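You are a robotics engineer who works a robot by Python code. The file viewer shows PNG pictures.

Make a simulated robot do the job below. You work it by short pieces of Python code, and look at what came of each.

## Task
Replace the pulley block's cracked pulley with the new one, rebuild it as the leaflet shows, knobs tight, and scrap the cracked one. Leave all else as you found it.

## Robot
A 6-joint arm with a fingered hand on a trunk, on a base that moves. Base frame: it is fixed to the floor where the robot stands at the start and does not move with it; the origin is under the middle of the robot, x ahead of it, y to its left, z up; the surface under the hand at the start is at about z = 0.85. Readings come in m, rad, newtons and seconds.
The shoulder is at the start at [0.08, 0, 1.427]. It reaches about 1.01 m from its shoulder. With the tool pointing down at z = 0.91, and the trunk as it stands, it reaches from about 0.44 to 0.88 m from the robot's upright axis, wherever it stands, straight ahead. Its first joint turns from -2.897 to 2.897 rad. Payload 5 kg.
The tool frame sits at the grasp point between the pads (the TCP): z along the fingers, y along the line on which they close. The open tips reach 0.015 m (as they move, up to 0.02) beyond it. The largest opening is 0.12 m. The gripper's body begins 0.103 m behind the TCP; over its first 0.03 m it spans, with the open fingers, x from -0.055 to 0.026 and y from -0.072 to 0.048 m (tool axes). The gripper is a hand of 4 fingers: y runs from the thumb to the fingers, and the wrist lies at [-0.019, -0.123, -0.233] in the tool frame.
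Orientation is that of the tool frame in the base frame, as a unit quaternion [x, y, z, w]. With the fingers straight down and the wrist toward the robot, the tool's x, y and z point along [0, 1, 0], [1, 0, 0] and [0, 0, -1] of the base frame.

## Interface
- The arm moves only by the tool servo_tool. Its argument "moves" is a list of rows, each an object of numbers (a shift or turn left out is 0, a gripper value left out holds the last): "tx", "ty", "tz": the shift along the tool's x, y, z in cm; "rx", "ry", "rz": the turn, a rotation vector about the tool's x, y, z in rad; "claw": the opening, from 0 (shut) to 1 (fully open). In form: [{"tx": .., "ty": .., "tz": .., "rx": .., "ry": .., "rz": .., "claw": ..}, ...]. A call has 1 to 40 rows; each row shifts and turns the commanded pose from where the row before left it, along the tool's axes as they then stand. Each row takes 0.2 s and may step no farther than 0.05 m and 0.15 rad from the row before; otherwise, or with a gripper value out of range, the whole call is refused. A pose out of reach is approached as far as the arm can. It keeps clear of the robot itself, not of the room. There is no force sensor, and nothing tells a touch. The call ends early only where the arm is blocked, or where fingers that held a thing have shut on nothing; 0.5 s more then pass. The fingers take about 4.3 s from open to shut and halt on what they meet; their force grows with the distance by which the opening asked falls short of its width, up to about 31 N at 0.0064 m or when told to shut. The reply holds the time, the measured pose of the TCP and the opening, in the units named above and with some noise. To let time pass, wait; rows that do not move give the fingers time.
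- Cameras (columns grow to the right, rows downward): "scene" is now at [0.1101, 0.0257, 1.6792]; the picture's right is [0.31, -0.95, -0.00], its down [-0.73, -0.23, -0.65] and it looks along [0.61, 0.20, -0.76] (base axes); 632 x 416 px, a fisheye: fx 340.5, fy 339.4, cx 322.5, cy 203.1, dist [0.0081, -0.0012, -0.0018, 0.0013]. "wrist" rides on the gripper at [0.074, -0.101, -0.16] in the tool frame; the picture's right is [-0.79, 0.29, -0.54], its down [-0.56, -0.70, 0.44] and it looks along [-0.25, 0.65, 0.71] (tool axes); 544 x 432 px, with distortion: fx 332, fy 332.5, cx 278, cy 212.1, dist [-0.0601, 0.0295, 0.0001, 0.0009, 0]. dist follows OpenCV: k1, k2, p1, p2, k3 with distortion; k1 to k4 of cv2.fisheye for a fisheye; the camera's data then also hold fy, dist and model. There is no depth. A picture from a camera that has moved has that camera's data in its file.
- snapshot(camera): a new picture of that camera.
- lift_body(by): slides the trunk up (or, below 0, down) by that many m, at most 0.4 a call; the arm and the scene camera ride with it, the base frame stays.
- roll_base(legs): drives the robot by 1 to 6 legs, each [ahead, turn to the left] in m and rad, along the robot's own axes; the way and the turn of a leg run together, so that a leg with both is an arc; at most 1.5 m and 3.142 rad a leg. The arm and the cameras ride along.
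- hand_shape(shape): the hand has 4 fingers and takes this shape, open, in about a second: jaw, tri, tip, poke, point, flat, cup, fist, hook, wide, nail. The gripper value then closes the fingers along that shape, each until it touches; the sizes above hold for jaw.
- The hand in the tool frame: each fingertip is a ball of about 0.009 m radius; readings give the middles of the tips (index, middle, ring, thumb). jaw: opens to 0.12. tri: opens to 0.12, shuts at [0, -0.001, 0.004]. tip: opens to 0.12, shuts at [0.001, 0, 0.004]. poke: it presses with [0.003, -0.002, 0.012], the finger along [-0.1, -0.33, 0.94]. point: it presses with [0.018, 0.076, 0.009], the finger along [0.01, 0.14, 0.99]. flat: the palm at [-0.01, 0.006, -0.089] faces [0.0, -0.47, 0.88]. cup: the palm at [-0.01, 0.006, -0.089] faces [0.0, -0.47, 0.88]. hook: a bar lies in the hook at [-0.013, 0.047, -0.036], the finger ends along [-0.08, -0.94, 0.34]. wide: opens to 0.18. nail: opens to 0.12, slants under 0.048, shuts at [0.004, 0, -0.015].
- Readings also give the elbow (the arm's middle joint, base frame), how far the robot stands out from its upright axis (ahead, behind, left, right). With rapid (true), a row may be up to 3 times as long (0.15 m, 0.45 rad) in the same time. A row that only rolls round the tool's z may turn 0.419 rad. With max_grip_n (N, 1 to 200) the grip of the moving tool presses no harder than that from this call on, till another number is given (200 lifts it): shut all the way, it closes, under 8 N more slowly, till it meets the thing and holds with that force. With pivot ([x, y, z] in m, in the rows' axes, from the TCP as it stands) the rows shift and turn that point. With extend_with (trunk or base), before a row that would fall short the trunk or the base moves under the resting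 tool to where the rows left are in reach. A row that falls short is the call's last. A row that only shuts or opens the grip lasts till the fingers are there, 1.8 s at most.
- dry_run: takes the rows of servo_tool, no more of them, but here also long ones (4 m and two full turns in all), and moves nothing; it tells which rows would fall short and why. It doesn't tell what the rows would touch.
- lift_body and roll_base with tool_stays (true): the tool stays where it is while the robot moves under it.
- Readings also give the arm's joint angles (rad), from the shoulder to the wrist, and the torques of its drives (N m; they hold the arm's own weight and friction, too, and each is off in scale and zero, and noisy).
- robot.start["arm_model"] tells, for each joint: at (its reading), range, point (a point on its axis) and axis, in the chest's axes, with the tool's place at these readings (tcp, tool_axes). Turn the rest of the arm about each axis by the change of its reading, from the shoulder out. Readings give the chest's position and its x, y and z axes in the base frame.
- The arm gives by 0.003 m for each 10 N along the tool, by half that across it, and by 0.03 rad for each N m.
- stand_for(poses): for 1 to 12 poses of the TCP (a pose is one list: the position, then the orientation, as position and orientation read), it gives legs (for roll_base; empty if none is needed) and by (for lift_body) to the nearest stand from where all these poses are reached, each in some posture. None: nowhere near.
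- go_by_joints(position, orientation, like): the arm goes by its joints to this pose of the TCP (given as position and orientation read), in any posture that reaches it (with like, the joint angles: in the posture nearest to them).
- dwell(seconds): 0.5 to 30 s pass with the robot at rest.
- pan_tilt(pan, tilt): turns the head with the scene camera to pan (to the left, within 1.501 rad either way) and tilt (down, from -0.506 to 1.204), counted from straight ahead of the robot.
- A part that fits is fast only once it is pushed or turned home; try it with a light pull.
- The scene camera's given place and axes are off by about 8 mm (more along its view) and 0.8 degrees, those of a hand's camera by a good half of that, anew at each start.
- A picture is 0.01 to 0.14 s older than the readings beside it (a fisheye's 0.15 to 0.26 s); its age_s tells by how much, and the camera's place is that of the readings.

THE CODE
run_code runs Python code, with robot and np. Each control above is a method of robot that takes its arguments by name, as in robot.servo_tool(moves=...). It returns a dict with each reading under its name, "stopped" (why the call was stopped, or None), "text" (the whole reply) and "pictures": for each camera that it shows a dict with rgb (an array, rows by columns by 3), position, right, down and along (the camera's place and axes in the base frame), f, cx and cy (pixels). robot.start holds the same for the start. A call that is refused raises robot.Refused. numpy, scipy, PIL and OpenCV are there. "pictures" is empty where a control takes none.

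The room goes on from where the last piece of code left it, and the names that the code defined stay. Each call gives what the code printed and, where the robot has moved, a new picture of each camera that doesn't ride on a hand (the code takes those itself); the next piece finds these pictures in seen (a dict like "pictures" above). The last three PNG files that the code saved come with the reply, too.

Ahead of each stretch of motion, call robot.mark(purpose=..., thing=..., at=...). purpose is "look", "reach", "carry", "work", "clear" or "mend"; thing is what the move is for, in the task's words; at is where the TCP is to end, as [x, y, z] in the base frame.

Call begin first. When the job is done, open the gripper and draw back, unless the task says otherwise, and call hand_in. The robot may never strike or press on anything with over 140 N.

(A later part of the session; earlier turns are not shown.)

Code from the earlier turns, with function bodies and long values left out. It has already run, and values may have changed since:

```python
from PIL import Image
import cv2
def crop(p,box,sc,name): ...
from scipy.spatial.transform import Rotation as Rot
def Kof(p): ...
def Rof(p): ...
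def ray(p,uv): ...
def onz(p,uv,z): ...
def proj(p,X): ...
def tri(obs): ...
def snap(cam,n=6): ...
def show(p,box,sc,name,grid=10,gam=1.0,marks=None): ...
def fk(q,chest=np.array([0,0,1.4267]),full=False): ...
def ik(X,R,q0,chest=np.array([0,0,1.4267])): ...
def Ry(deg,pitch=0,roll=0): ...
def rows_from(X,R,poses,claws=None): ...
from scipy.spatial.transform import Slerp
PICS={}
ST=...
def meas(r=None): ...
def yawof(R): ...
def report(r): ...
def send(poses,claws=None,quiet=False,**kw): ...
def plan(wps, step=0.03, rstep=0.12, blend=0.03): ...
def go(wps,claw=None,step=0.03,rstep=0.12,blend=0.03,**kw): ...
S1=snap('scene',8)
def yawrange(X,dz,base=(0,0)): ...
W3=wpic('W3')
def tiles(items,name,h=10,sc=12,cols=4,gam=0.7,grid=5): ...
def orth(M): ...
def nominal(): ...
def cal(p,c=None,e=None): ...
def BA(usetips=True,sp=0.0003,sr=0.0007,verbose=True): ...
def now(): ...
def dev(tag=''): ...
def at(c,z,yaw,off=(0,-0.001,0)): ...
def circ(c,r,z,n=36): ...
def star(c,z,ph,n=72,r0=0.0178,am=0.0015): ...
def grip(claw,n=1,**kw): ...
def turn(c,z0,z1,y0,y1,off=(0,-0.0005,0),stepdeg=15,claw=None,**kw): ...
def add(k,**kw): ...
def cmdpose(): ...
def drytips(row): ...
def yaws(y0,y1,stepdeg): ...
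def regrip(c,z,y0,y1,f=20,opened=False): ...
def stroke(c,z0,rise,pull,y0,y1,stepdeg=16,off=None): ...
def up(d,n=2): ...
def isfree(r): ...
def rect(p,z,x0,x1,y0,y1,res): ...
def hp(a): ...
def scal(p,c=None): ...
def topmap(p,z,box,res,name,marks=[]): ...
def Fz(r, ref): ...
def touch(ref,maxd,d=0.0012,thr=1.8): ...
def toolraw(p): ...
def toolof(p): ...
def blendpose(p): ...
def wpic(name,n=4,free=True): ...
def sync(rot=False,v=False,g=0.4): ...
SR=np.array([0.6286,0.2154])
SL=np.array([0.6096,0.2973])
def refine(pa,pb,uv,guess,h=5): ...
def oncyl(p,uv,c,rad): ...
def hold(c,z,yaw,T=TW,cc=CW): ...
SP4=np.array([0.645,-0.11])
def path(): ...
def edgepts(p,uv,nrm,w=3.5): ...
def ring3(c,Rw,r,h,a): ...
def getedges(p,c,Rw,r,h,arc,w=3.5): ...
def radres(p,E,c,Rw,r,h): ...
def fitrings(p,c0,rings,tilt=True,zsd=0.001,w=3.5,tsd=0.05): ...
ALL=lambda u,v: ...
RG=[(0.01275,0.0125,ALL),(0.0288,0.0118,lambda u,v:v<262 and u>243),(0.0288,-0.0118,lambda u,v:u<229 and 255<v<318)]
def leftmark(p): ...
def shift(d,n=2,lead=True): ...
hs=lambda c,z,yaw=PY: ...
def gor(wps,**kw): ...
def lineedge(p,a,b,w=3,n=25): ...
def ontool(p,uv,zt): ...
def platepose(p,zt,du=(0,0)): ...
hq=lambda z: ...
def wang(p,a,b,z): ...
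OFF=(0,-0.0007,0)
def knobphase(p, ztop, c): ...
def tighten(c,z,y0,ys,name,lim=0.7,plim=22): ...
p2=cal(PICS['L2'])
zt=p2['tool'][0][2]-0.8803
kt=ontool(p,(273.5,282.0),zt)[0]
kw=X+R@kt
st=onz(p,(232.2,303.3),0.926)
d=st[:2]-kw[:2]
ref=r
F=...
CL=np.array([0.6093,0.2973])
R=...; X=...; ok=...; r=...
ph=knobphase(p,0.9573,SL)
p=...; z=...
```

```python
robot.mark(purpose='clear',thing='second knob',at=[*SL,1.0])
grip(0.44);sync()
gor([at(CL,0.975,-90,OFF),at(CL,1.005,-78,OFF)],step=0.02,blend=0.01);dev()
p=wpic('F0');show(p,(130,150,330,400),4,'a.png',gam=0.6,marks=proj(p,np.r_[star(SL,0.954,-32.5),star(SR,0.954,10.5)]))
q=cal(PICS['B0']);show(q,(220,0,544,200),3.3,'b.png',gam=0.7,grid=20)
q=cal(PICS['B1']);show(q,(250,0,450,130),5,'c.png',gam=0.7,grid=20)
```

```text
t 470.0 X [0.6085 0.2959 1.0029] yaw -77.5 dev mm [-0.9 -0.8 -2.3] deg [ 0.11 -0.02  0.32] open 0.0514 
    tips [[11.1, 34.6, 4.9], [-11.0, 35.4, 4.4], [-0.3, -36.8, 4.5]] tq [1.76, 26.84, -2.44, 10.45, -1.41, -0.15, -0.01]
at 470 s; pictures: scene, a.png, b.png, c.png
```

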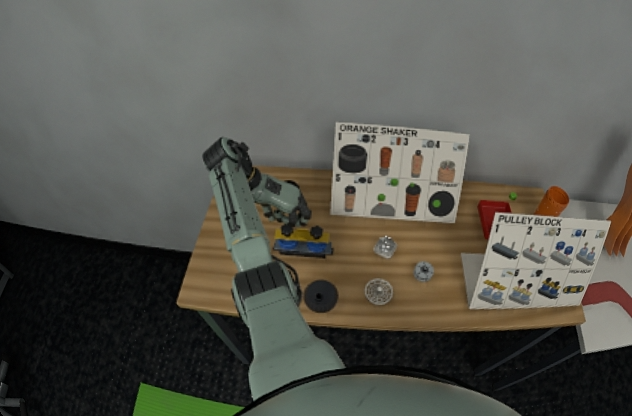

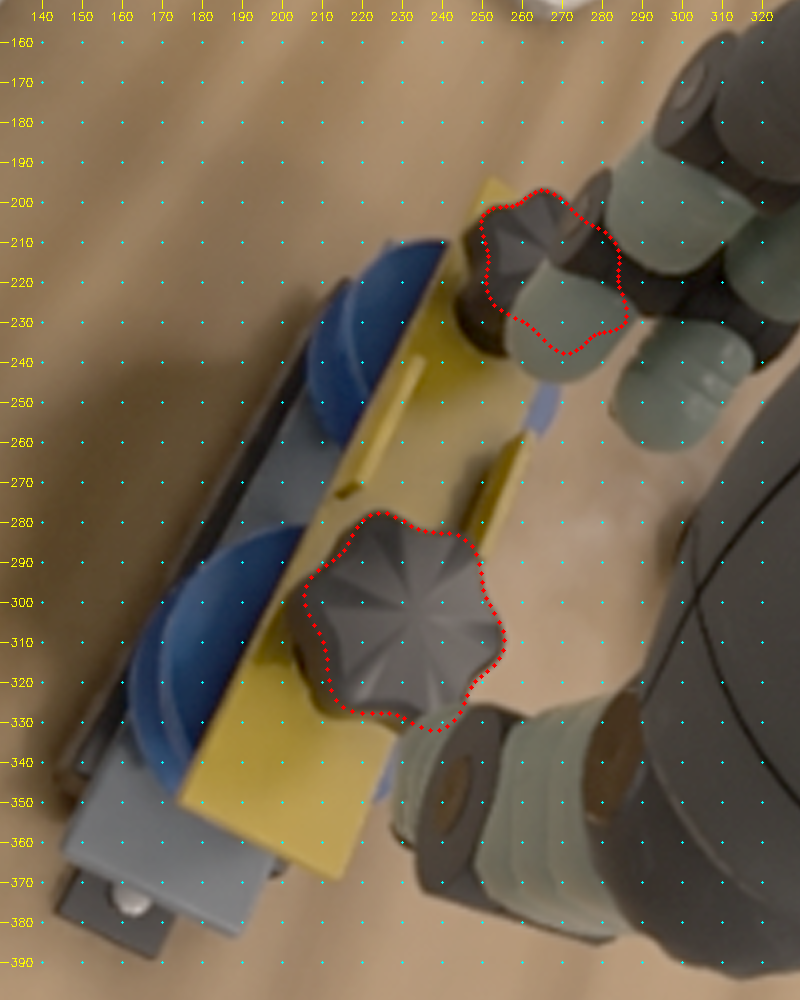

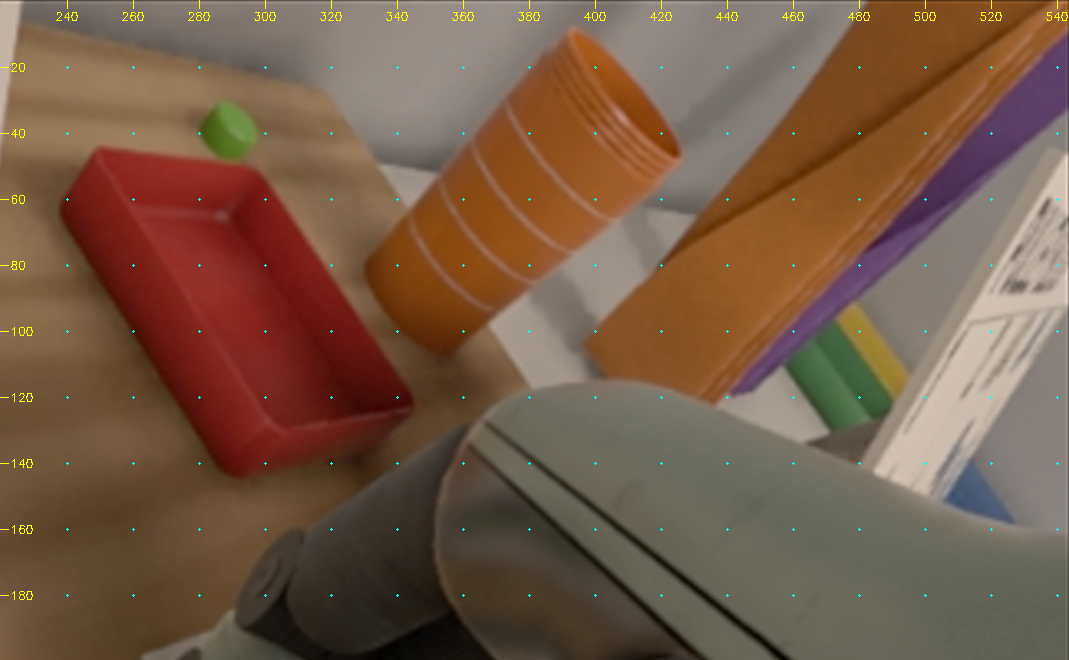

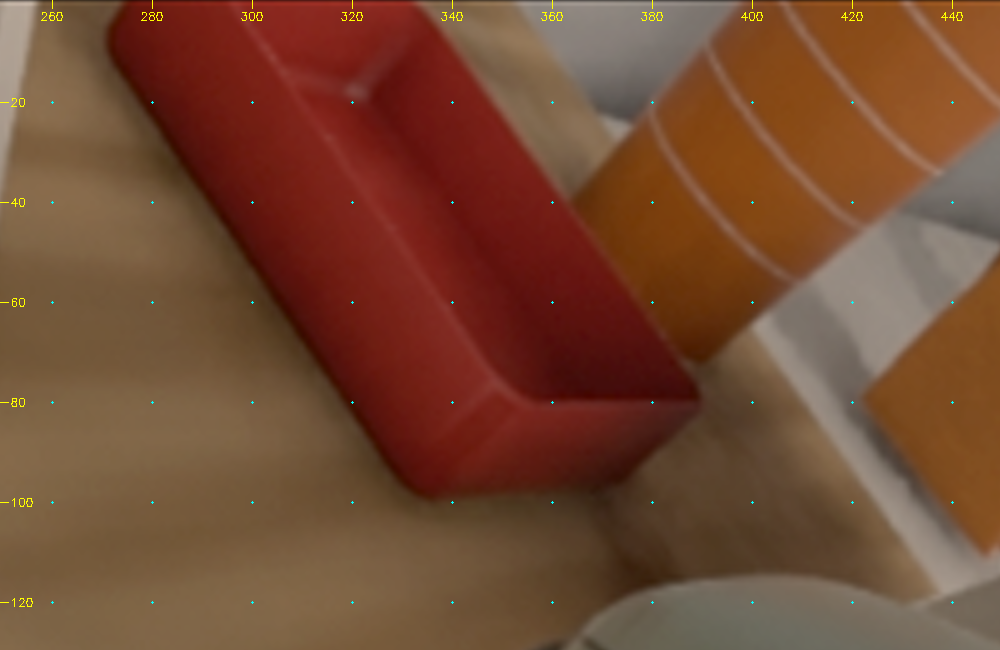

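```python
b0=cal(PICS['B0']);b1=cal(PICS['B1']);s1=scal(S1);w3=cal(W3)
S2=snap('scene',8);s2=scal(S2)
print('rim near right',tri([(b0,(345,122.5)),(b1,(390,80)),(w3,(336,39))]))
print('rim near left',tri([(b0,(303,131)),(b1,(352,80))]))
print('rim far left',tri([(b0,(249.5,44)),(s1,(486.5,187))]))
print('rim far right',tri([(b0,(297,50.5)),(s1,(515,189))]))
print('bottom',onz(b0,(290,145),.85),onz(b0,(237.5,63),.85))
print('leaflet top left',tri([(b0,(539,45)),(s1,(505,194))]))
print('leaflet bottom',onz(s1,(478,299),.85),onz(s1,(593,296),.85))
print('bottle',onz(b0,(346,87),.85),tri([(b0,(408,28)),(s1,(567,181))]))
print('cap',onz(b0,(289,39),.858))
print('table edge',[onz(s1,uv,.85) for uv in [(170,293),(300,311),(450,317),(596,313)]])
p=cal(PICS['B2']);c,_,_=fitrings(p,np.array([*SP4,0.8622]),RG[1:],False,1e-6);CP=c[:2]
show(s2,(420,150,632,416),4,'a.png',gam=0.55,grid=20)
show(s2,(0,180,632,416),2,'b.png',gam=0.45,grid=0)
```

```text
rim near right (array([ 0.8538, -0.4086,  0.8867]), [array([-0.5,  0.5]), array([ 1.6, -0.5]), array([-0.6,  0.1])])
rim near left (array([ 0.8323, -0.3086,  0.8818]), [array([-0.3, -0.3]), array([0.4, 0.4])])
rim far left (array([ 0.9613, -0.2672,  0.8927]), [array([0.1, 0.6]), array([-0. , -0.2])])
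rim far right (array([ 0.9938, -0.379 ,  0.8877]), [array([-0. , -0.3]), array([0. , 0.1])])
bottom [ 0.8324 -0.3118  0.85  ] [ 0.9747 -0.2782  0.85  ]
leaflet top left (array([ 0.7102, -0.2325,  1.1143]), [array([-0. ,  0.1]), array([-0., -0.])])
leaflet bottom [ 0.5661 -0.2694  0.85  ] [ 0.6612 -0.6853  0.85  ]
bottle [ 0.9913 -0.5518  0.85  ] (array([ 0.9713, -0.5259,  1.0051]), [array([ 0. , -0.1]), array([0., 0.])])
cap [ 1.0686 -0.424   0.858 ]
table edge [array([0.3194, 0.5364, 0.85  ]), array([0.4018, 0.1813, 0.85  ]), array([ 0.4945, -0.196 ,  0.85  ]), array([ 0.6022, -0.6918,  0.85  ])]
 fit [ 0.6451 -0.1103  0.8622] tilt [0. 0.] res [(np.float64(-0.04), np.float64(0.65)), (np.float64(-0.28), np.float64(0.48))]
at 470 s; pictures: a.png, b.png
```

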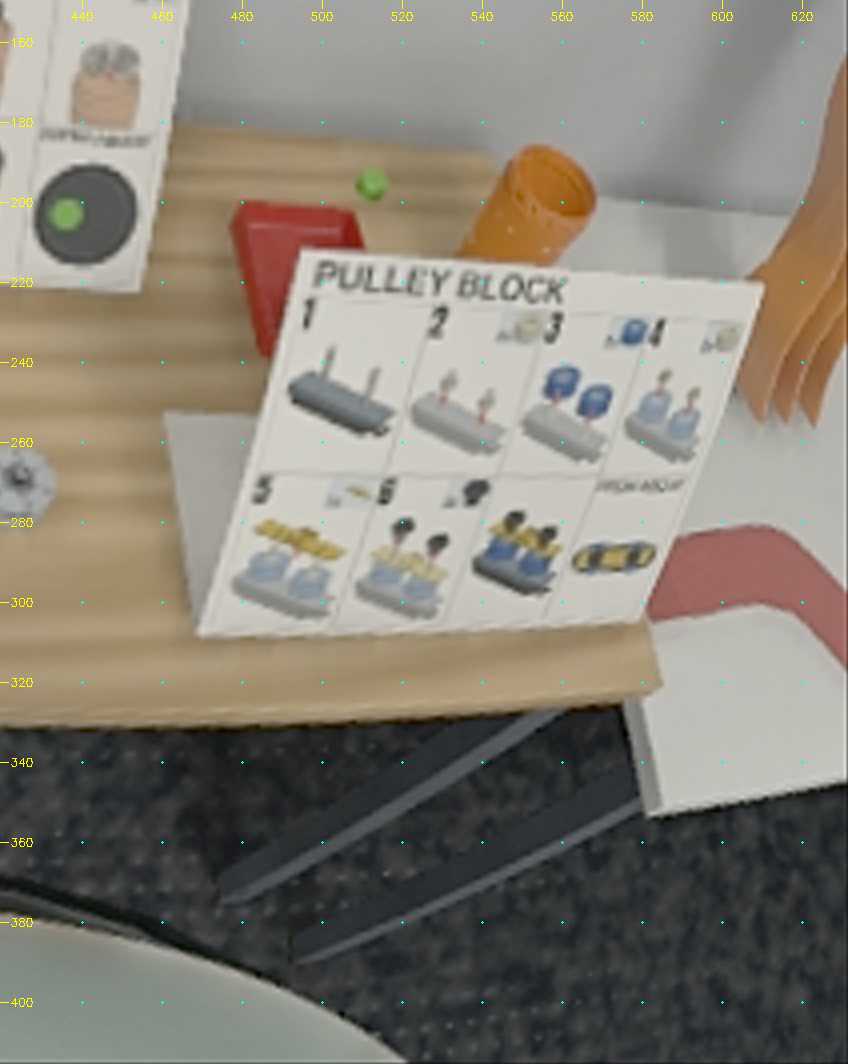

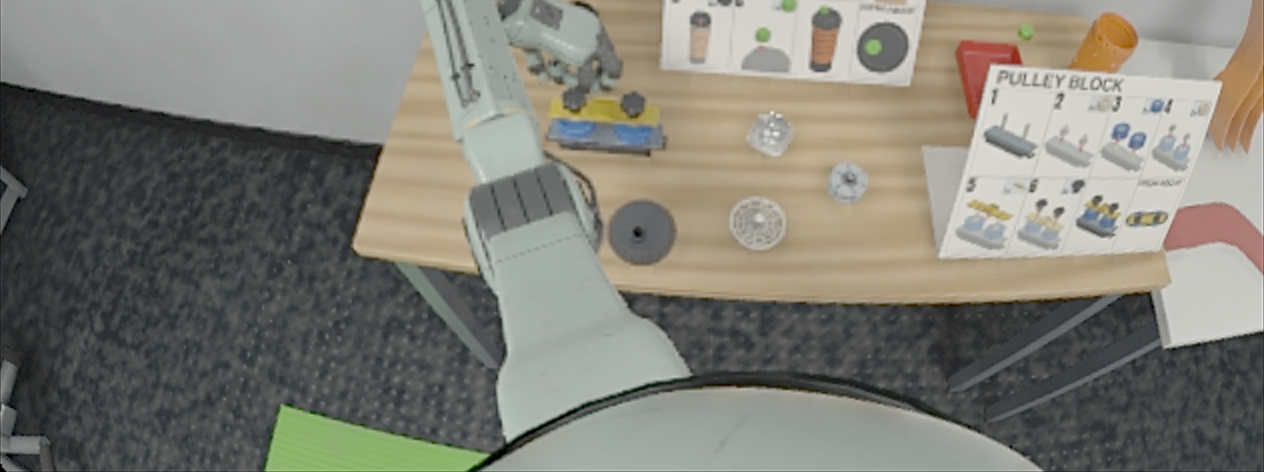

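```python
from scipy.spatial import cKDTree
from scipy.optimize import minimize
def quad(a,b,c,st=0.008):
    a,b,c=map(np.array,(a,b,c));n=int(np.linalg.norm(b-a)/st)+2;m=int(np.linalg.norm(c-a)/st)+2
    return np.array([a+(b-a)*u+(c-a)*v for u in np.linspace(0,1,n) for v in np.linspace(0,1,m)])
def wedge(bl,br,tl,back):
    bl,br,tl,back=map(np.array,(bl,br,tl,back));d=br-bl
    side=np.array([bl+(tl-bl)*u+(back-bl)*v for u in np.linspace(0,1,30) for v in np.linspace(0,1,20) if u+v<=1])
    return np.r_[quad(bl,br,tl),quad(back+d*.15,back+d*.85,tl+d*.15),side+d*.15,side+d*.85]
OB={'pl':wedge((0.566,-0.269,.85),(0.661,-0.685,.85),(0.712,-0.2325,1.116),(0.752,-0.222,.85)),
    'sl':wedge((0.864,-0.191,.85),(0.771,0.217,.85),(1.013,-0.16,1.116),(1.05,-0.148,.85)),
    'bottle':np.vstack([circ((0.98,-0.54),0.045,z) for z in np.arange(.85,1.02,.01)]),
    'ball':np.vstack([circ((0.70,0.015),0.04,z) for z in np.arange(.85,.91,.01)])}
TR={k:cKDTree(v) for k,v in OB.items()}
def seg(a,b,r,n): return np.c_[np.linspace(a,b,n),np.full(n,r)]
HAND=np.r_[seg((-0.019,-0.123,-0.233),(-0.015,-0.02,-0.115),0.05,7),seg((-0.005,0.04,-0.09),(0,0.042,-0.01),0.025,5),seg((0,-0.045,-0.11),(0,-0.045,-0.005),0.02,5),[[-0.035,0.015,-0.075,0.027],[0,0,0,0.03],[0.074,-0.105,-0.17,0.03]],seg((0.074,-0.11,-0.175),(0,-0.09,-0.19),0.015,4)]
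def body(q,chest):
    X,R,pts=fk(q,chest,True)
    return np.r_[np.c_[HAND[:,:3]@R.T+X,HAND[:,3]],seg(pts[4],pts[5],0.042,12),seg(pts[3],pts[4],0.055,5),[[*pts[5],0.058]]]
def clear(q,chest):
    B=body(q,chest);return {k:(t.query(B[:,:3])[0]-B[:,3]).min() for k,t in TR.items()}
nn=np.array([0.974,0.226]);tt=np.array([0.226,-0.974]);BC=np.array([0.912,-0.342])
qn=np.array([0.2,1.0,0,0.5,-0.8,-1.2,1.2])
res=[]
for bx in [0.0,0.07]:
  for dz in [-0.2,-0.13,-0.06,0.0]:
    for yaw in [-50,-62,-74]:
      for pit in [-15,-27,-38]:
        for dn in [-0.025]:
          X=np.r_[BC+dn*nn-0.005*tt,0.90];ch=np.array([bx,0,1.4267+dz]);q,e=ik(X,Ry(yaw,pit),qn,ch)
          if e<1e-4 and q[3]>0.2:
              c=clear(q,ch);res.append((min(c.values()),bx,dz,yaw,pit,dn,{k:round(v,3) for k,v in c.items()},q.round(2),fk(q,ch,True)[2][3].round(2)))
print(Ry(0,-20)[:,2])
for r_ in sorted(res,key=lambda r:-r[0])[:14]: print(r_)
print([r_ for r_ in sorted(res,key=lambda r:-r[0]) if r_[1]==0][:3])
print(robot.stand_for(poses=[[*np.r_[BC,0.89],*Rot.from_matrix(Ry(-60,-20)).as_quat()]])['text'])
```

```text
[ 0.342   0.     -0.9397]
(np.float64(0.03335498317004462), 0.0, -0.13, -62, -27, -0.025, {'pl': np.float64(0.036), 'sl': np.float64(0.033), 'bottle': np.float64(0.116), 'ball': np.float64(0.148)}, array([ 0.23,  1.07,  0.  ,  0.38, -1.08, -0.87,  1.34]), array([ 0.44, -0.09,  1.13]))
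(np.float64(0.033354980332846076), 0.07, -0.2, -62, -27, -0.025, {'pl': np.float64(0.036), 'sl': np.float64(0.033), 'bottle': np.float64(0.116), 'ball': np.float64(0.1)}, array([ 0.26,  0.76,  0.  ,  1.19, -0.81, -1.16,  0.84]), array([ 0.45, -0.08,  0.96]))
(np.float64(0.03335497962129373), 0.07, -0.13, -62, -27, -0.025, {'pl': np.float64(0.036), 'sl': np.float64(0.033), 'bottle': np.float64(0.116), 'ball': np.float64(0.119)}, array([ 0.26,  0.72,  0.  ,  1.06, -0.87, -1.04,  0.98]), array([ 0.44, -0.08,  1.02]))
(np.float64(0.033354979597224776), 0.07, 0.0, -62, -27, -0.025, {'pl': np.float64(0.036), 'sl': np.float64(0.033), 'bottle': np.float64(0.116), 'ball': np.float64(0.148)}, array([ 0.26,  0.8 ,  0.  ,  0.54, -1.17, -0.8 ,  1.46]), array([ 0.46, -0.08,  1.17]))
(np.float64(0.03335497959702835), 0.07, -0.06, -62, -27, -0.025, {'pl': np.float64(0.036), 'sl': np.float64(0.033), 'bottle': np.float64(0.116), 'ball': np.float64(0.139)}, array([ 0.26,  0.73,  0.  ,  0.85, -0.98, -0.92,  1.18]), array([ 0.44, -0.08,  1.09]))
(np.float64(0.03335497959699521), 0.0, -0.2, -62, -27, -0.025, {'pl': np.float64(0.036), 'sl': np.float64(0.033), 'bottle': np.float64(0.116), 'ball': np.float64(0.129)}, array([ 0.23,  1.01,  0.  ,  0.7 , -0.92, -1.02,  1.07]), array([ 0.44, -0.08,  1.04]))
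(np.float64(0.027919604651867526), 0.07, -0.2, -62, -15, -0.025, {'pl': np.float64(0.028), 'sl': np.float64(0.044), 'bottle': np.float64(0.111), 'ball': np.float64(0.12)}, array([ 0.3 ,  0.87,  0.  ,  1.1 , -0.62, -1.3 ,  0.74]), array([ 0.47, -0.1 ,  0.99]))
(np.float64(0.025052942031160937), 0.07, -0.13, -62, -15, -0.025, {'pl': np.float64(0.025), 'sl': np.float64(0.044), 'bottle': np.float64(0.111), 'ball': np.float64(0.144)}, array([ 0.3 ,  0.82,  0.  ,  0.99, -0.65, -1.17,  0.84]), array([ 0.46, -0.09,  1.05]))
(np.float64(0.02124147363861279), 0.07, -0.06, -62, -15, -0.025, {'pl': np.float64(0.021), 'sl': np.float64(0.044), 'bottle': np.float64(0.111), 'ball': np.float64(0.178)}, array([ 0.3 ,  0.82,  0.  ,  0.8 , -0.72, -1.02,  0.98]), array([ 0.46, -0.09,  1.12]))
(np.float64(0.020362798763470913), 0.0, -0.2, -62, -15, -0.025, {'pl': np.float64(0.02), 'sl': np.float64(0.044), 'bottle': np.float64(0.111), 'ball': np.float64(0.175)}, array([ 0.27,  1.17,  0.  ,  0.49, -0.71, -1.06,  0.98]), array([ 0.46, -0.1 ,  1.1 ]))
(np.float64(0.02002890864581766), 0.07, -0.2, -62, -38, -0.025, {'pl': np.float64(0.032), 'sl': np.float64(0.02), 'bottle': np.float64(0.122), 'ball': np.float64(0.075)}, array([ 0.23,  0.69,  0.  ,  1.21, -1.02, -1.03,  0.99]), array([ 0.43, -0.06,  0.94]))
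(np.float64(0.020028900331298144), 0.07, 0.0, -62, -38, -0.025, {'pl': np.float64(0.032), 'sl': np.float64(0.02), 'bottle': np.float64(0.122), 'ball': np.float64(0.101)}, array([ 0.23,  0.84,  0.  ,  0.3 , -1.61, -0.82,  1.92]), array([ 0.47, -0.07,  1.18]))
(np.float64(0.02002889999878473), 0.07, -0.06, -62, -38, -0.025, {'pl': np.float64(0.032), 'sl': np.float64(0.02), 'bottle': np.float64(0.122), 'ball': np.float64(0.101)}, array([ 0.23,  0.68,  0.  ,  0.8 , -1.3 , -0.86,  1.46]), array([ 0.43, -0.06,  1.08]))
(np.float64(0.020028894819716474), 0.07, -0.13, -62, -38, -0.025, {'pl': np.float64(0.032), 'sl': np.float64(0.02), 'bottle': np.float64(0.122), 'ball': np.float64(0.087)}, array([ 0.23,  0.66,  0.  ,  1.05, -1.13, -0.94,  1.19]), array([ 0.42, -0.06,  1.  ]))
[(np.float64(0.03335498317004462), 0.0, -0.13, -62, -27, -0.025, {'pl': np.float64(0.036), 'sl': np.float64(0.033), 'bottle': np.float64(0.116), 'ball': np.float64(0.148)}, array([ 0.23,  1.07,  0.  ,  0.38, -1.08, -0.87,  1.34]), array([ 0.44, -0.09,  1.13])), (np.float64(0.03335497959699521), 0.0, -0.2, -62, -27, -0.025, {'pl': np.float64(0.036), 'sl': np.float64(0.033), 'bottle': np.float64(0.116), 'ball': np.float64(0.129)}, array([ 0.23,  1.01,  0.  ,  0.7 , -0.92, -1.02,  1.07]), array([ 0.44, -0.08,  1.04])), (np.float64(0.020362798763470913), 0.0, -0.2, -62, -15, -0.025, {'pl': np.float64(0.02), 'sl': np.float64(0.044), 'bottle': np.float64(0.111), 'ball': np.float64(0.175)}, array([ 0.27,  1.17,  0.  ,  0.49, -0.71, -1.06,  0.98]), array([ 0.46, -0.1 ,  1.1 ]))]
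legs: [[0.0, -0.321], [0.2372, 0.0], [0.0, 0.321]]
by: -0.1
at 470 s; pictures: scene
```

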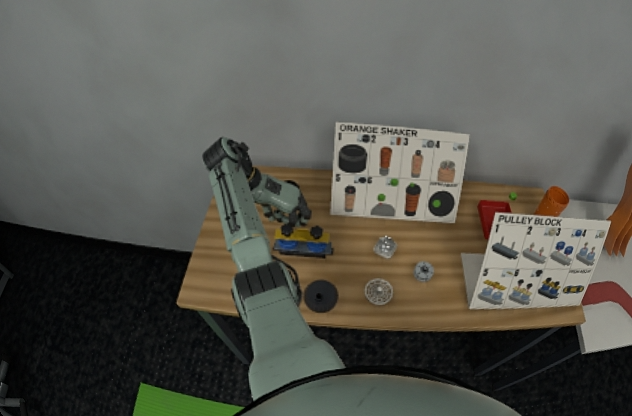

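```python
best=[]
for dz in [-0.17,-0.22]:
  ch=np.array([0,0,1.4267+dz])
  for yaw in [-56,-62,-68]:
    for pit in [-20,-25,-30]:
      for rol in [-8,0,8]:
        for dn in [-0.027,-0.018]:
          X=np.r_[BC+dn*nn+0.005*tt,0.894];q,e=ik(X,Ry(yaw,pit,rol),qn,ch)
          if e<1e-4 and q[3]>0.35:
              c=clear(q,ch);best.append((round(min(c.values()),4),dz,yaw,pit,rol,dn,round(c['pl'],3),round(c['sl'],3),q.round(2),fk(q,ch,True)[2][3].round(2)))
for b in sorted(best,key=lambda r:-r[0])[:16]: print(b)
print([b for b in sorted(best,key=lambda r:-r[0]) if b[3]==-20][:3])
```

```text
(np.float64(0.0339), -0.22, -68, -20, 8, -0.018, np.float64(0.034), np.float64(0.036), array([ 0.26,  1.13,  0.  ,  0.56, -0.81, -1.05,  1.19]), array([ 0.45, -0.1 ,  1.07]))
(np.float64(0.0333), -0.17, -56, -25, -8, -0.027, np.float64(0.036), np.float64(0.033), array([ 0.25,  1.06,  0.  ,  0.51, -0.94, -0.91,  0.99]), array([ 0.44, -0.09,  1.09]))
(np.float64(0.0333), -0.22, -56, -25, -8, -0.027, np.float64(0.036), np.float64(0.033), array([ 0.25,  1.05,  0.  ,  0.68, -0.85, -1.01,  0.84]), array([ 0.44, -0.09,  1.04]))
(np.float64(0.0318), -0.17, -62, -25, 0, -0.027, np.float64(0.032), np.float64(0.034), array([ 0.25,  1.06,  0.  ,  0.52, -0.94, -0.94,  1.16]), array([ 0.44, -0.09,  1.09]))
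(np.float64(0.0318), -0.22, -62, -25, 0, -0.027, np.float64(0.032), np.float64(0.034), array([ 0.25,  1.05,  0.  ,  0.69, -0.86, -1.03,  1.01]), array([ 0.44, -0.09,  1.04]))
(np.float64(0.0311), -0.22, -56, -20, -8, -0.027, np.float64(0.031), np.float64(0.035), array([ 0.26,  1.13,  0.  ,  0.56, -0.79, -1.03,  0.82]), array([ 0.45, -0.1 ,  1.07]))
(np.float64(0.0311), -0.22, -62, -20, 0, -0.018, np.float64(0.032), np.float64(0.031), array([ 0.26,  1.17,  0.  ,  0.49, -0.81, -1.02,  1.03]), array([ 0.46, -0.1 ,  1.08]))
(np.float64(0.0304), -0.17, -56, -30, -8, -0.027, np.float64(0.032), np.float64(0.03), array([ 0.24,  0.99,  0.  ,  0.6 , -1.02, -0.88,  1.03]), array([ 0.43, -0.09,  1.07]))
(np.float64(0.0304), -0.22, -56, -30, -8, -0.027, np.float64(0.032), np.float64(0.03), array([ 0.24,  0.99,  0.  ,  0.75, -0.93, -0.96,  0.88]), array([ 0.43, -0.09,  1.02]))
(np.float64(0.0293), -0.22, -62, -20, 0, -0.027, np.float64(0.029), np.float64(0.039), array([ 0.27,  1.11,  0.  ,  0.61, -0.78, -1.06,  0.97]), array([ 0.45, -0.1 ,  1.06]))
(np.float64(0.0289), -0.17, -62, -30, 0, -0.027, np.float64(0.03), np.float64(0.029), array([ 0.24,  1.01,  0.  ,  0.57, -1.05, -0.92,  1.23]), array([ 0.43, -0.09,  1.07]))
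(np.float64(0.0289), -0.22, -62, -30, 0, -0.027, np.float64(0.03), np.float64(0.029), array([ 0.24,  1.  ,  0.  ,  0.73, -0.96, -1.  ,  1.07]), array([ 0.43, -0.09,  1.02]))
(np.float64(0.0285), -0.17, -68, -25, 8, -0.018, np.float64(0.036), np.float64(0.029), array([ 0.24,  1.13,  0.  ,  0.36, -1.02, -0.92,  1.44]), array([ 0.45, -0.09,  1.12]))
(np.float64(0.0285), -0.22, -68, -25, 8, -0.018, np.float64(0.036), np.float64(0.029), array([ 0.24,  1.08,  0.  ,  0.6 , -0.91, -1.03,  1.25]), array([ 0.45, -0.09,  1.05]))
(np.float64(0.028), -0.17, -68, -30, 8, -0.027, np.float64(0.028), np.float64(0.028), array([ 0.23,  1.02,  0.  ,  0.53, -1.09, -0.95,  1.45]), array([ 0.44, -0.08,  1.08]))
(np.float64(0.028), -0.22, -68, -30, 8, -0.027, np.float64(0.028), np.float64(0.028), array([ 0.23,  1.  ,  0.  ,  0.71, -1.  , -1.03,  1.28]), array([ 0.43, -0.08,  1.02]))
[(np.float64(0.0339), -0.22, -68, -20, 8, -0.018, np.float64(0.034), np.float64(0.036), array([ 0.26,  1.13,  0.  ,  0.56, -0.81, -1.05,  1.19]), array([ 0.45, -0.1 ,  1.07])), (np.float64(0.0311), -0.22, -56, -20, -8, -0.027, np.float64(0.031), np.float64(0.035), array([ 0.26,  1.13,  0.  ,  0.56, -0.79, -1.03,  0.82]), array([ 0.45, -0.1 ,  1.07])), (np.float64(0.0311), -0.22, -62, -20, 0, -0.018, np.float64(0.032), np.float64(0.031), array([ 0.26,  1.17,  0.  ,  0.49, -0.81, -1.02,  1.03]), array([ 0.46, -0.1 ,  1.08]))]
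at 470 s; pictures: none, as the robot has not moved
```

```python
def overlay(sp,name,box=(0,0,632,416),sc=2):
    r=ST['last'];B=body(np.array(r['joint angles']),np.array(r['chest position']));show(sp,box,sc,name,grid=0,gam=0.7);im=np.array(Image.open(name))
    for b in B:
        u,v=proj(sp,b[:3]);cv2.circle(im,(int((u-box[0]+.5)*sc),int((v-box[1]+.5)*sc)),int(sc*340*b[3]/np.linalg.norm(b[:3]-sp['position'])),(255,0,0),1)
    Image.fromarray(im).save(name)
overlay(s2,'a.png',(170,110,370,340),4)
CH=np.array([0,0,1.4267-0.2])
RE=Ry(-61,-25,0);XE=np.r_[BC-0.026*nn+0.005*tt,0.894]
def way(v): return [(np.array([0.69,-0.115,0.945]),Ry(-45,-15)),(np.array(v[0:3]),Ry(v[3],-25)),(np.array(v[4:7]),Ry(v[7],-25)),(XE+[0,0.008,0.028],RE),(XE,RE)]
def evalway(W,n=5,verbose=False):
    q=np.array([0.1,0.7,0,1.5,-0.7,-1.6,0.6]);m=1
    for (a,Ra),(b,Rb) in zip(W,W[1:]):
        sl=Slerp([0,1],Rot.from_matrix([Ra,Rb]))
        for t in np.linspace(0,1,n+1)[1:]:
            q,e=ik(a+(b-a)*t,sl(t).as_matrix(),q,CH);c=clear(q,CH);m=min(m,min(c.values())-10*e)
            if verbose: print((a+(b-a)*t).round(3),{k:float(round(x,3)) for k,x in c.items()},q.round(2),fk(q,CH,True)[2][3].round(2),round(e,4))
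    return m
v0=np.array([0.80,-0.17,0.945,-48,0.865,-0.28,0.94,-56]);print(evalway(way(v0),verbose=True))
```

```text
[ 0.712 -0.126  0.945] {'pl': 0.073, 'sl': 0.132, 'bottle': 0.387, 'ball': 0.056} [ 0.01  0.53  0.    1.91 -0.61 -1.65  0.47] [ 0.32 -0.    0.9 ] 0.0
[ 0.734 -0.137  0.945] {'pl': 0.069, 'sl': 0.117, 'bottle': 0.367, 'ball': 0.064} [ 0.02  0.56  0.    1.84 -0.63 -1.58  0.5 ] [ 0.33 -0.01  0.9 ] 0.0
[ 0.756 -0.148  0.945] {'pl': 0.069, 'sl': 0.1, 'bottle': 0.347, 'ball': 0.077} [ 0.03  0.58  0.    1.76 -0.64 -1.51  0.53] [ 0.34 -0.01  0.91] 0.0
[ 0.778 -0.159  0.945] {'pl': 0.073, 'sl': 0.084, 'bottle': 0.328, 'ball': 0.091} [ 0.04  0.61  0.    1.68 -0.67 -1.44  0.57] [ 0.35 -0.01  0.92] 0.0
[ 0.8   -0.17   0.945] {'pl': 0.075, 'sl': 0.067, 'bottle': 0.309, 'ball': 0.106} [ 0.05  0.64  0.    1.6  -0.69 -1.37  0.61] [ 0.35 -0.01  0.92] 0.0
[ 0.813 -0.192  0.944] {'pl': 0.066, 'sl': 0.06, 'bottle': 0.284, 'ball': 0.117} [ 0.08  0.68  0.    1.52 -0.7  -1.34  0.63] [ 0.37 -0.02  0.93] 0.0
[ 0.826 -0.214  0.943] {'pl': 0.056, 'sl': 0.054, 'bottle': 0.258, 'ball': 0.117} [ 0.1   0.72  0.    1.43 -0.71 -1.31  0.66] [ 0.38 -0.03  0.95] 0.0
[ 0.839 -0.236  0.942] {'pl': 0.048, 'sl': 0.054, 'bottle': 0.232, 'ball': 0.118} [ 0.13  0.77  0.    1.34 -0.72 -1.27  0.69] [ 0.39 -0.04  0.96] 0.0
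[ 0.852 -0.258  0.941] {'pl': 0.049, 'sl': 0.059, 'bottle': 0.207, 'ball': 0.121} [ 0.15  0.82  0.    1.24 -0.73 -1.24  0.73] [ 0.4  -0.05  0.98] 0.0
[ 0.865 -0.28   0.94 ] {'pl': 0.046, 'sl': 0.062, 'bottle': 0.181, 'ball': 0.126} [ 0.18  0.87  0.    1.12 -0.75 -1.2   0.78] [ 0.41 -0.06  0.99] 0.0
[ 0.87  -0.293  0.936] {'pl': 0.043, 'sl': 0.067, 'bottle': 0.167, 'ball': 0.128} [ 0.19  0.9   0.    1.06 -0.76 -1.17  0.81] [ 0.42 -0.07  1.  ] 0.0
[ 0.874 -0.306  0.933] {'pl': 0.042, 'sl': 0.066, 'bottle': 0.154, 'ball': 0.132} [ 0.2   0.92  0.    1.   -0.78 -1.15  0.84] [ 0.42 -0.07  1.01] 0.0
[ 0.879 -0.319  0.929] {'pl': 0.039, 'sl': 0.06, 'bottle': 0.14, 'ball': 0.136} [ 0.22  0.95  0.    0.92 -0.79 -1.12  0.88] [ 0.43 -0.08  1.02] 0.0
[ 0.883 -0.332  0.926] {'pl': 0.035, 'sl': 0.054, 'bottle': 0.126, 'ball': 0.142} [ 0.23  0.99  0.    0.84 -0.81 -1.09  0.92] [ 0.43 -0.08  1.04] 0.0
[ 0.888 -0.345  0.922] {'pl': 0.033, 'sl': 0.048, 'bottle': 0.112, 'ball': 0.148} [ 0.24  1.03  0.    0.74 -0.84 -1.05  0.97] [ 0.44 -0.09  1.05] 0.0
[ 0.888 -0.346  0.916] {'pl': 0.034, 'sl': 0.046, 'bottle': 0.111, 'ball': 0.147} [ 0.24  1.03  0.    0.73 -0.84 -1.04  0.98] [ 0.44 -0.09  1.05] 0.0
[ 0.888 -0.348  0.911] {'pl': 0.035, 'sl': 0.043, 'bottle': 0.11, 'ball': 0.145} [ 0.25  1.03  0.    0.71 -0.85 -1.03  1.  ] [ 0.44 -0.09  1.05] 0.0
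[ 0.888 -0.35   0.905] {'pl': 0.034, 'sl': 0.041, 'bottle': 0.108, 'ball': 0.144} [ 0.25  1.03  0.    0.69 -0.86 -1.02  1.01] [ 0.44 -0.09  1.05] 0.0
[ 0.888 -0.351  0.9  ] {'pl': 0.032, 'sl': 0.039, 'bottle': 0.107, 'ball': 0.143} [ 0.25  1.03  0.    0.67 -0.86 -1.    1.02] [ 0.44 -0.09  1.05] 0.0
[ 0.888 -0.353  0.894] {'pl': 0.031, 'sl': 0.036, 'bottle': 0.105, 'ball': 0.141} [ 0.25  1.04  0.    0.65 -0.87 -0.99  1.04] [ 0.44 -0.09  1.05] 0.0
0.03080008206982663
at 470 s; pictures: a.png
```

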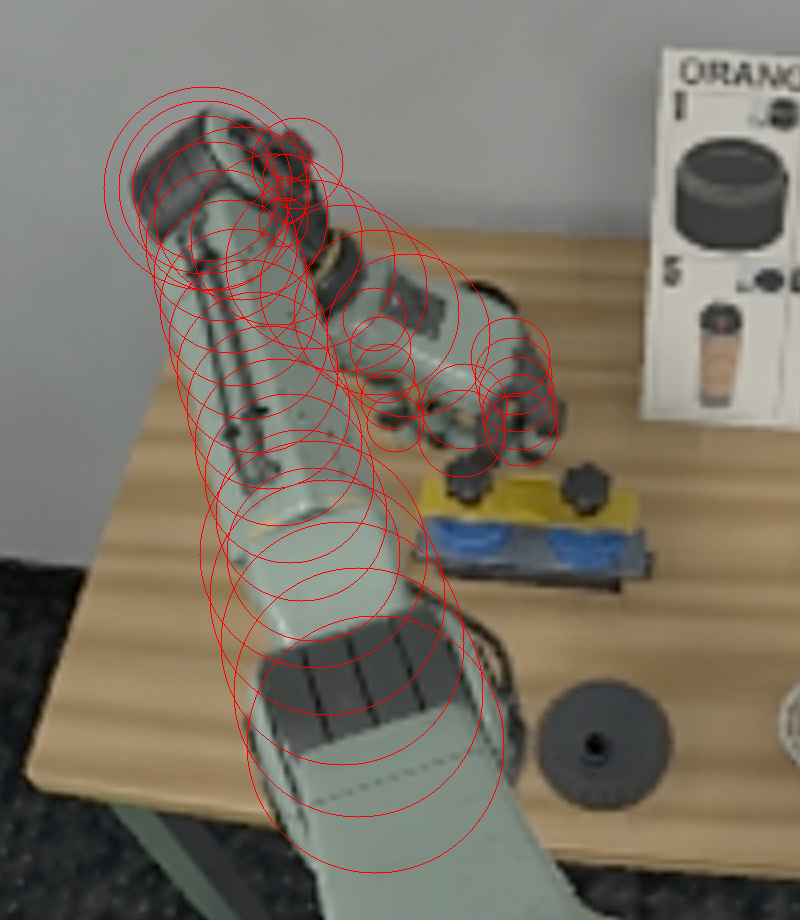

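```python
robot.mark(purpose='reach',thing='cracked pulley',at=[*CP,0.868])
r=robot.pan_tilt(pan=-0.35,tilt=0.8);ST['last']=r;sync(True)
S3=snap('scene',4);show(S3,(0,0,632,416),2,'c.png',grid=0,gam=0.6)
gor([hold(CP,1.005,-45),hold(CP,0.90,-45)],claw=0.63,step=0.032,blend=0.04);dev()
p=wpic('D0');c,_,E=fitrings(p,np.array([*CP,0.8622]),[(0.0129,0.0125,ALL)],False,1e-6)
show(p,(170,220,330,380),6,'a.png',gam=0.6,marks=proj(p,circ(CP,0.0288,0.874)))
```

```text
t 475.5 X [ 0.6451 -0.1099  0.9036] yaw -44.9 dev mm [ 0.5 -0.4  0.3] deg [-0.14  0.05 -0.03] open 0.0759 
    tips [[10.8, 46.2, 4.6], [-10.5, 47.0, 4.8], [-1.2, -47.9, 3.7]] tq [1.03, 16.52, -2.54, 11.94, -1.09, 1.15, 0.0] 
 fit [ 0.6465 -0.1105  0.8622] tilt [-0. -0.] res [(np.float64(0.23), np.float64(0.38))]
at 475 s; pictures: scene, c.png, a.png
```

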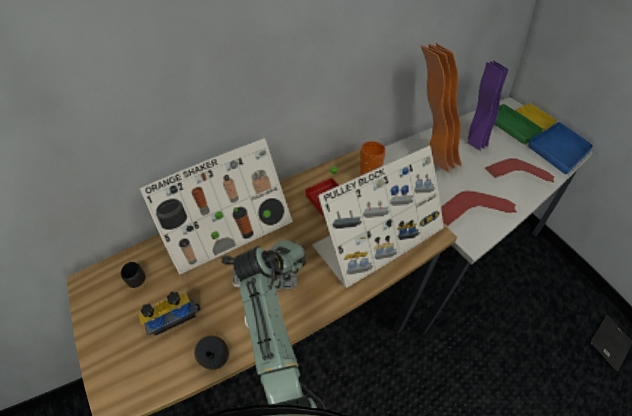

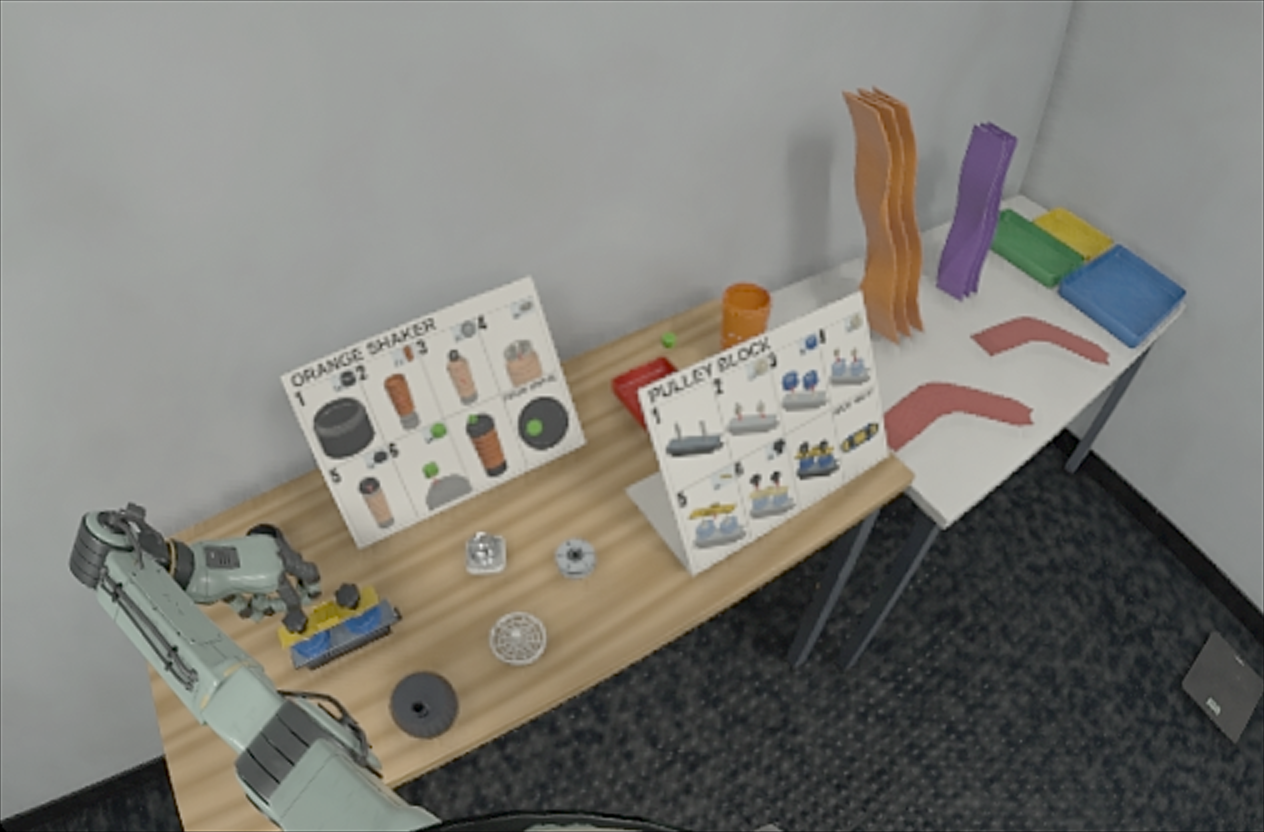

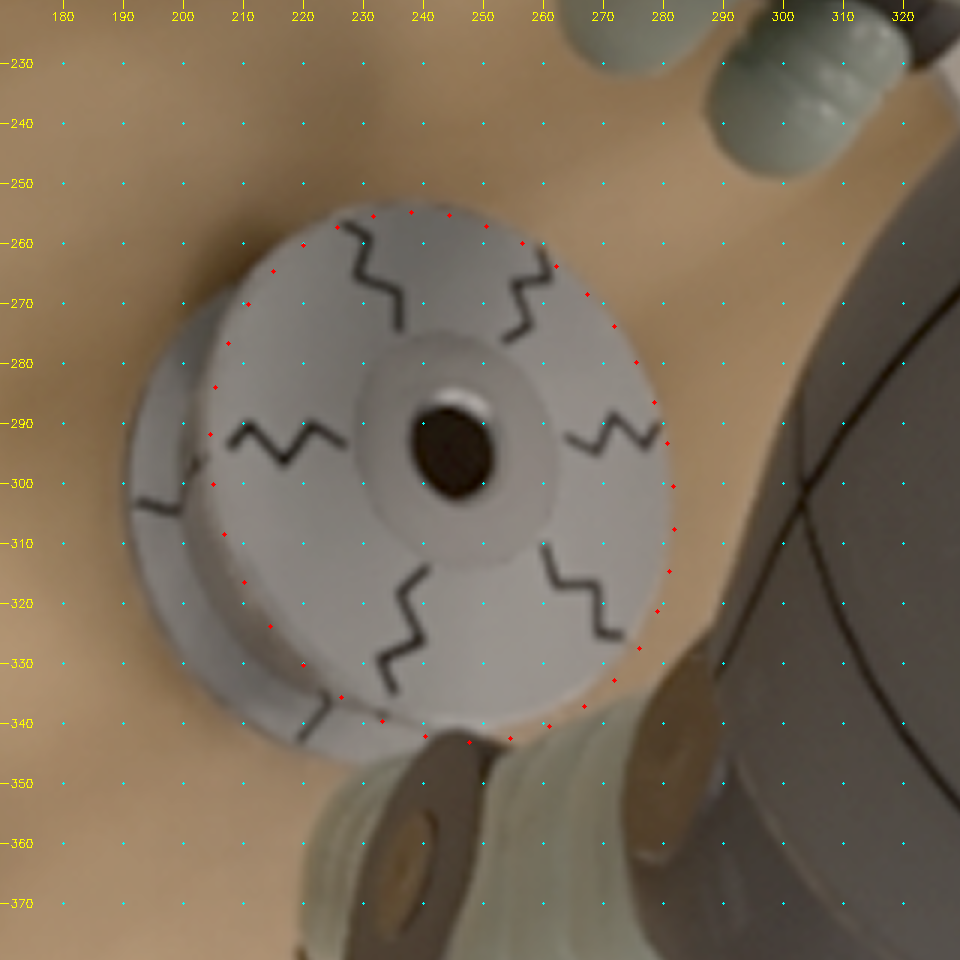

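```python
CP=np.array([0.646,-0.1104])
go([hold(CP,0.8642,-45)],step=0.011,quiet=True);sync()
r=grip(0.0,max_grip_n=14);sync();dev('closed')
robot.mark(purpose='carry',thing='cracked pulley to the scrap bin',at=XE.tolist())
if 0.038<r['opening']<0.05:
    r=go([hold(CP,0.945,-45),(np.array([0.795,-0.167,0.948]),Ry(-48,-25))],step=0.025,blend=0.03,quiet=True);sync(True);dev()
    if not r['stopped']:
        r=robot.lift_body(by=-0.26,tool_stays=True);ST['last']=r;sync(True,True);dev();print(r['elbow'],r['chest position'],r['joint angles'])
    p=wpic('D1');show(p,(0,0,544,432),2,'a.png',grid=50,gam=0.7,marks=proj(p,[[0.830,-0.307,.887],[0.853,-0.409,.887],[0.995,-0.379,.887],[0.97,-0.273,.887]]))
```

```text
closed t 479.2 X [ 0.6457 -0.1108  0.8674] yaw -44.9 dev mm [ 0.5 -1.1 -0.2] deg [-0.16  0.    0.07] open 0.0426 
    tips [[11.0, 28.0, 4.7], [-11.1, 28.7, 4.4], [1.3, -33.6, 2.6]] tq [1.42, 17.63, -2.52, 12.74, -1.09, 1.14, -0.03] 
 t 482.0 X [ 0.7946 -0.1683  0.9477] yaw -48.0 dev mm [-0.5 -1.4 -0.3] deg [ 0.13  0.07 -0.03] open 0.0426 
    tips [[11.0, 28.0, 4.7], [-11.1, 28.7, 4.4], [1.3, -33.6, 2.6]] tq [0.97, 24.09, -2.63, 12.95, -1.44, 0.95, -0.05] 
  sync [ 0.4 -0.8  0.1] [-0.01 -0.01  0.03]
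 t 486.3 X [ 0.7951 -0.1684  0.9478] yaw -48.0 dev mm [-0.1 -1.2 -0.3] deg [ 0.13 -0.01 -0.03] open 0.0425 
    tips [[11.2, 27.1, 4.8], [-11.1, 27.8, 4.8], [1.3, -33.6, 2.6]] tq [1.38, 26.22, -2.66, 11.78, -1.29, 1.74, 0.01] 
[0.3473, -0.0137, 0.93] [-0.0005, -0.0008, 1.2395] [0.044, 0.623, 0.0, 1.606, -0.698, -1.367, 0.616]
at 486 s; pictures: scene, a.png
```

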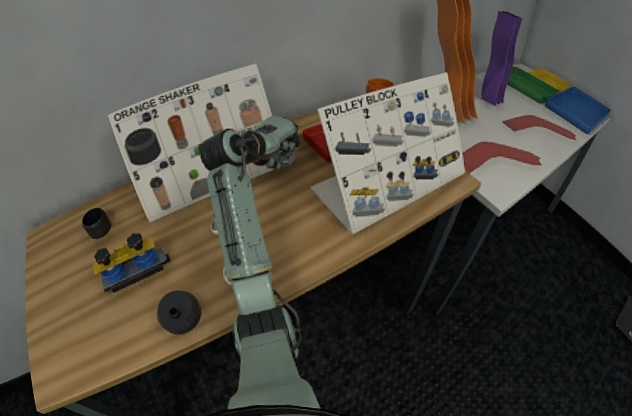

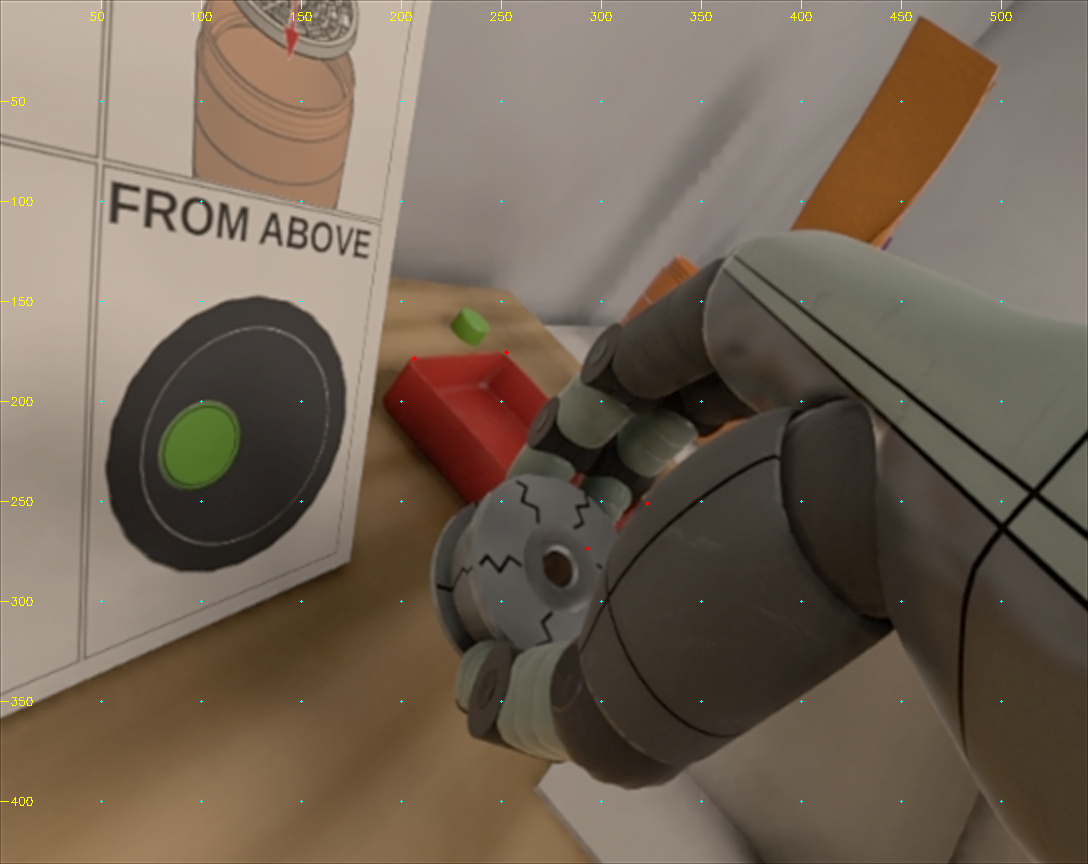

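```python
S4=snap('scene',4);s4=scal(S4)
pts=[(0.712,-0.2325,1.116),(0.566,-0.269,.85),(0.752,-0.222,.85),(1.013,-0.16,1.116),(0.864,-0.191,.85)]
show(s4,(180,50,400,250),4.5,'a.png',grid=0,gam=0.7,marks=proj(s4,pts))
print(proj(s4,pts[0]),proj(scal(S3),pts[0]))
WY=way(v0)[2:]
d=robot.dry_run(moves=rows_from(ST['X'],ST['R'],plan(WY,step=0.02,blend=0.02)));print(d['text'])
if 'every row is in reach' in d['text'] and np.linalg.norm(proj(s4,pts[0])-[318,110])<5:
    r=go(WY[:2],step=0.018,blend=0.02,quiet=True);sync(True);dev();print(r['chest position'],clear(np.array(r['joint angles']),np.array(r['chest position'])))
    p=wpic('D2');show(p,(0,0,544,432),2,'b.png',grid=50,gam=0.7,marks=proj(p,[[0.830,-0.307,.887],[0.853,-0.409,.887],[0.995,-0.379,.887],[0.97,-0.273,.887]]))
```

```text
[316.04   107.8389] [317.7094 194.2339]
every row is in reach
fingertips at the last pose, as now bent (base frame): [[0.911, -0.371, 0.901], [0.892, -0.382, 0.902], [0.841, -0.336, 0.963], [0.875, -0.327, 0.877]]
 t 489.4 X [ 0.8885 -0.3451  0.9228] yaw -61.0 dev mm [ 0.5 -0.3  0.7] deg [-0.06 -0.24  0.13] open 0.0425 
    tips [[11.2, 27.1, 4.8], [-11.1, 27.8, 4.8], [1.3, -33.6, 2.6]] tq [1.2, 33.44, -2.47, 13.22, -1.49, 1.18, -0.05] 
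[-0.0004, -0.0009, 1.2395] {'pl': np.float64(0.030769087967488333), 'sl': np.float64(0.05027136869541633), 'bottle': np.float64(0.11133478607874658), 'ball': np.float64(0.15341865466058713)}
at 489 s; pictures: scene, a.png, b.png
```

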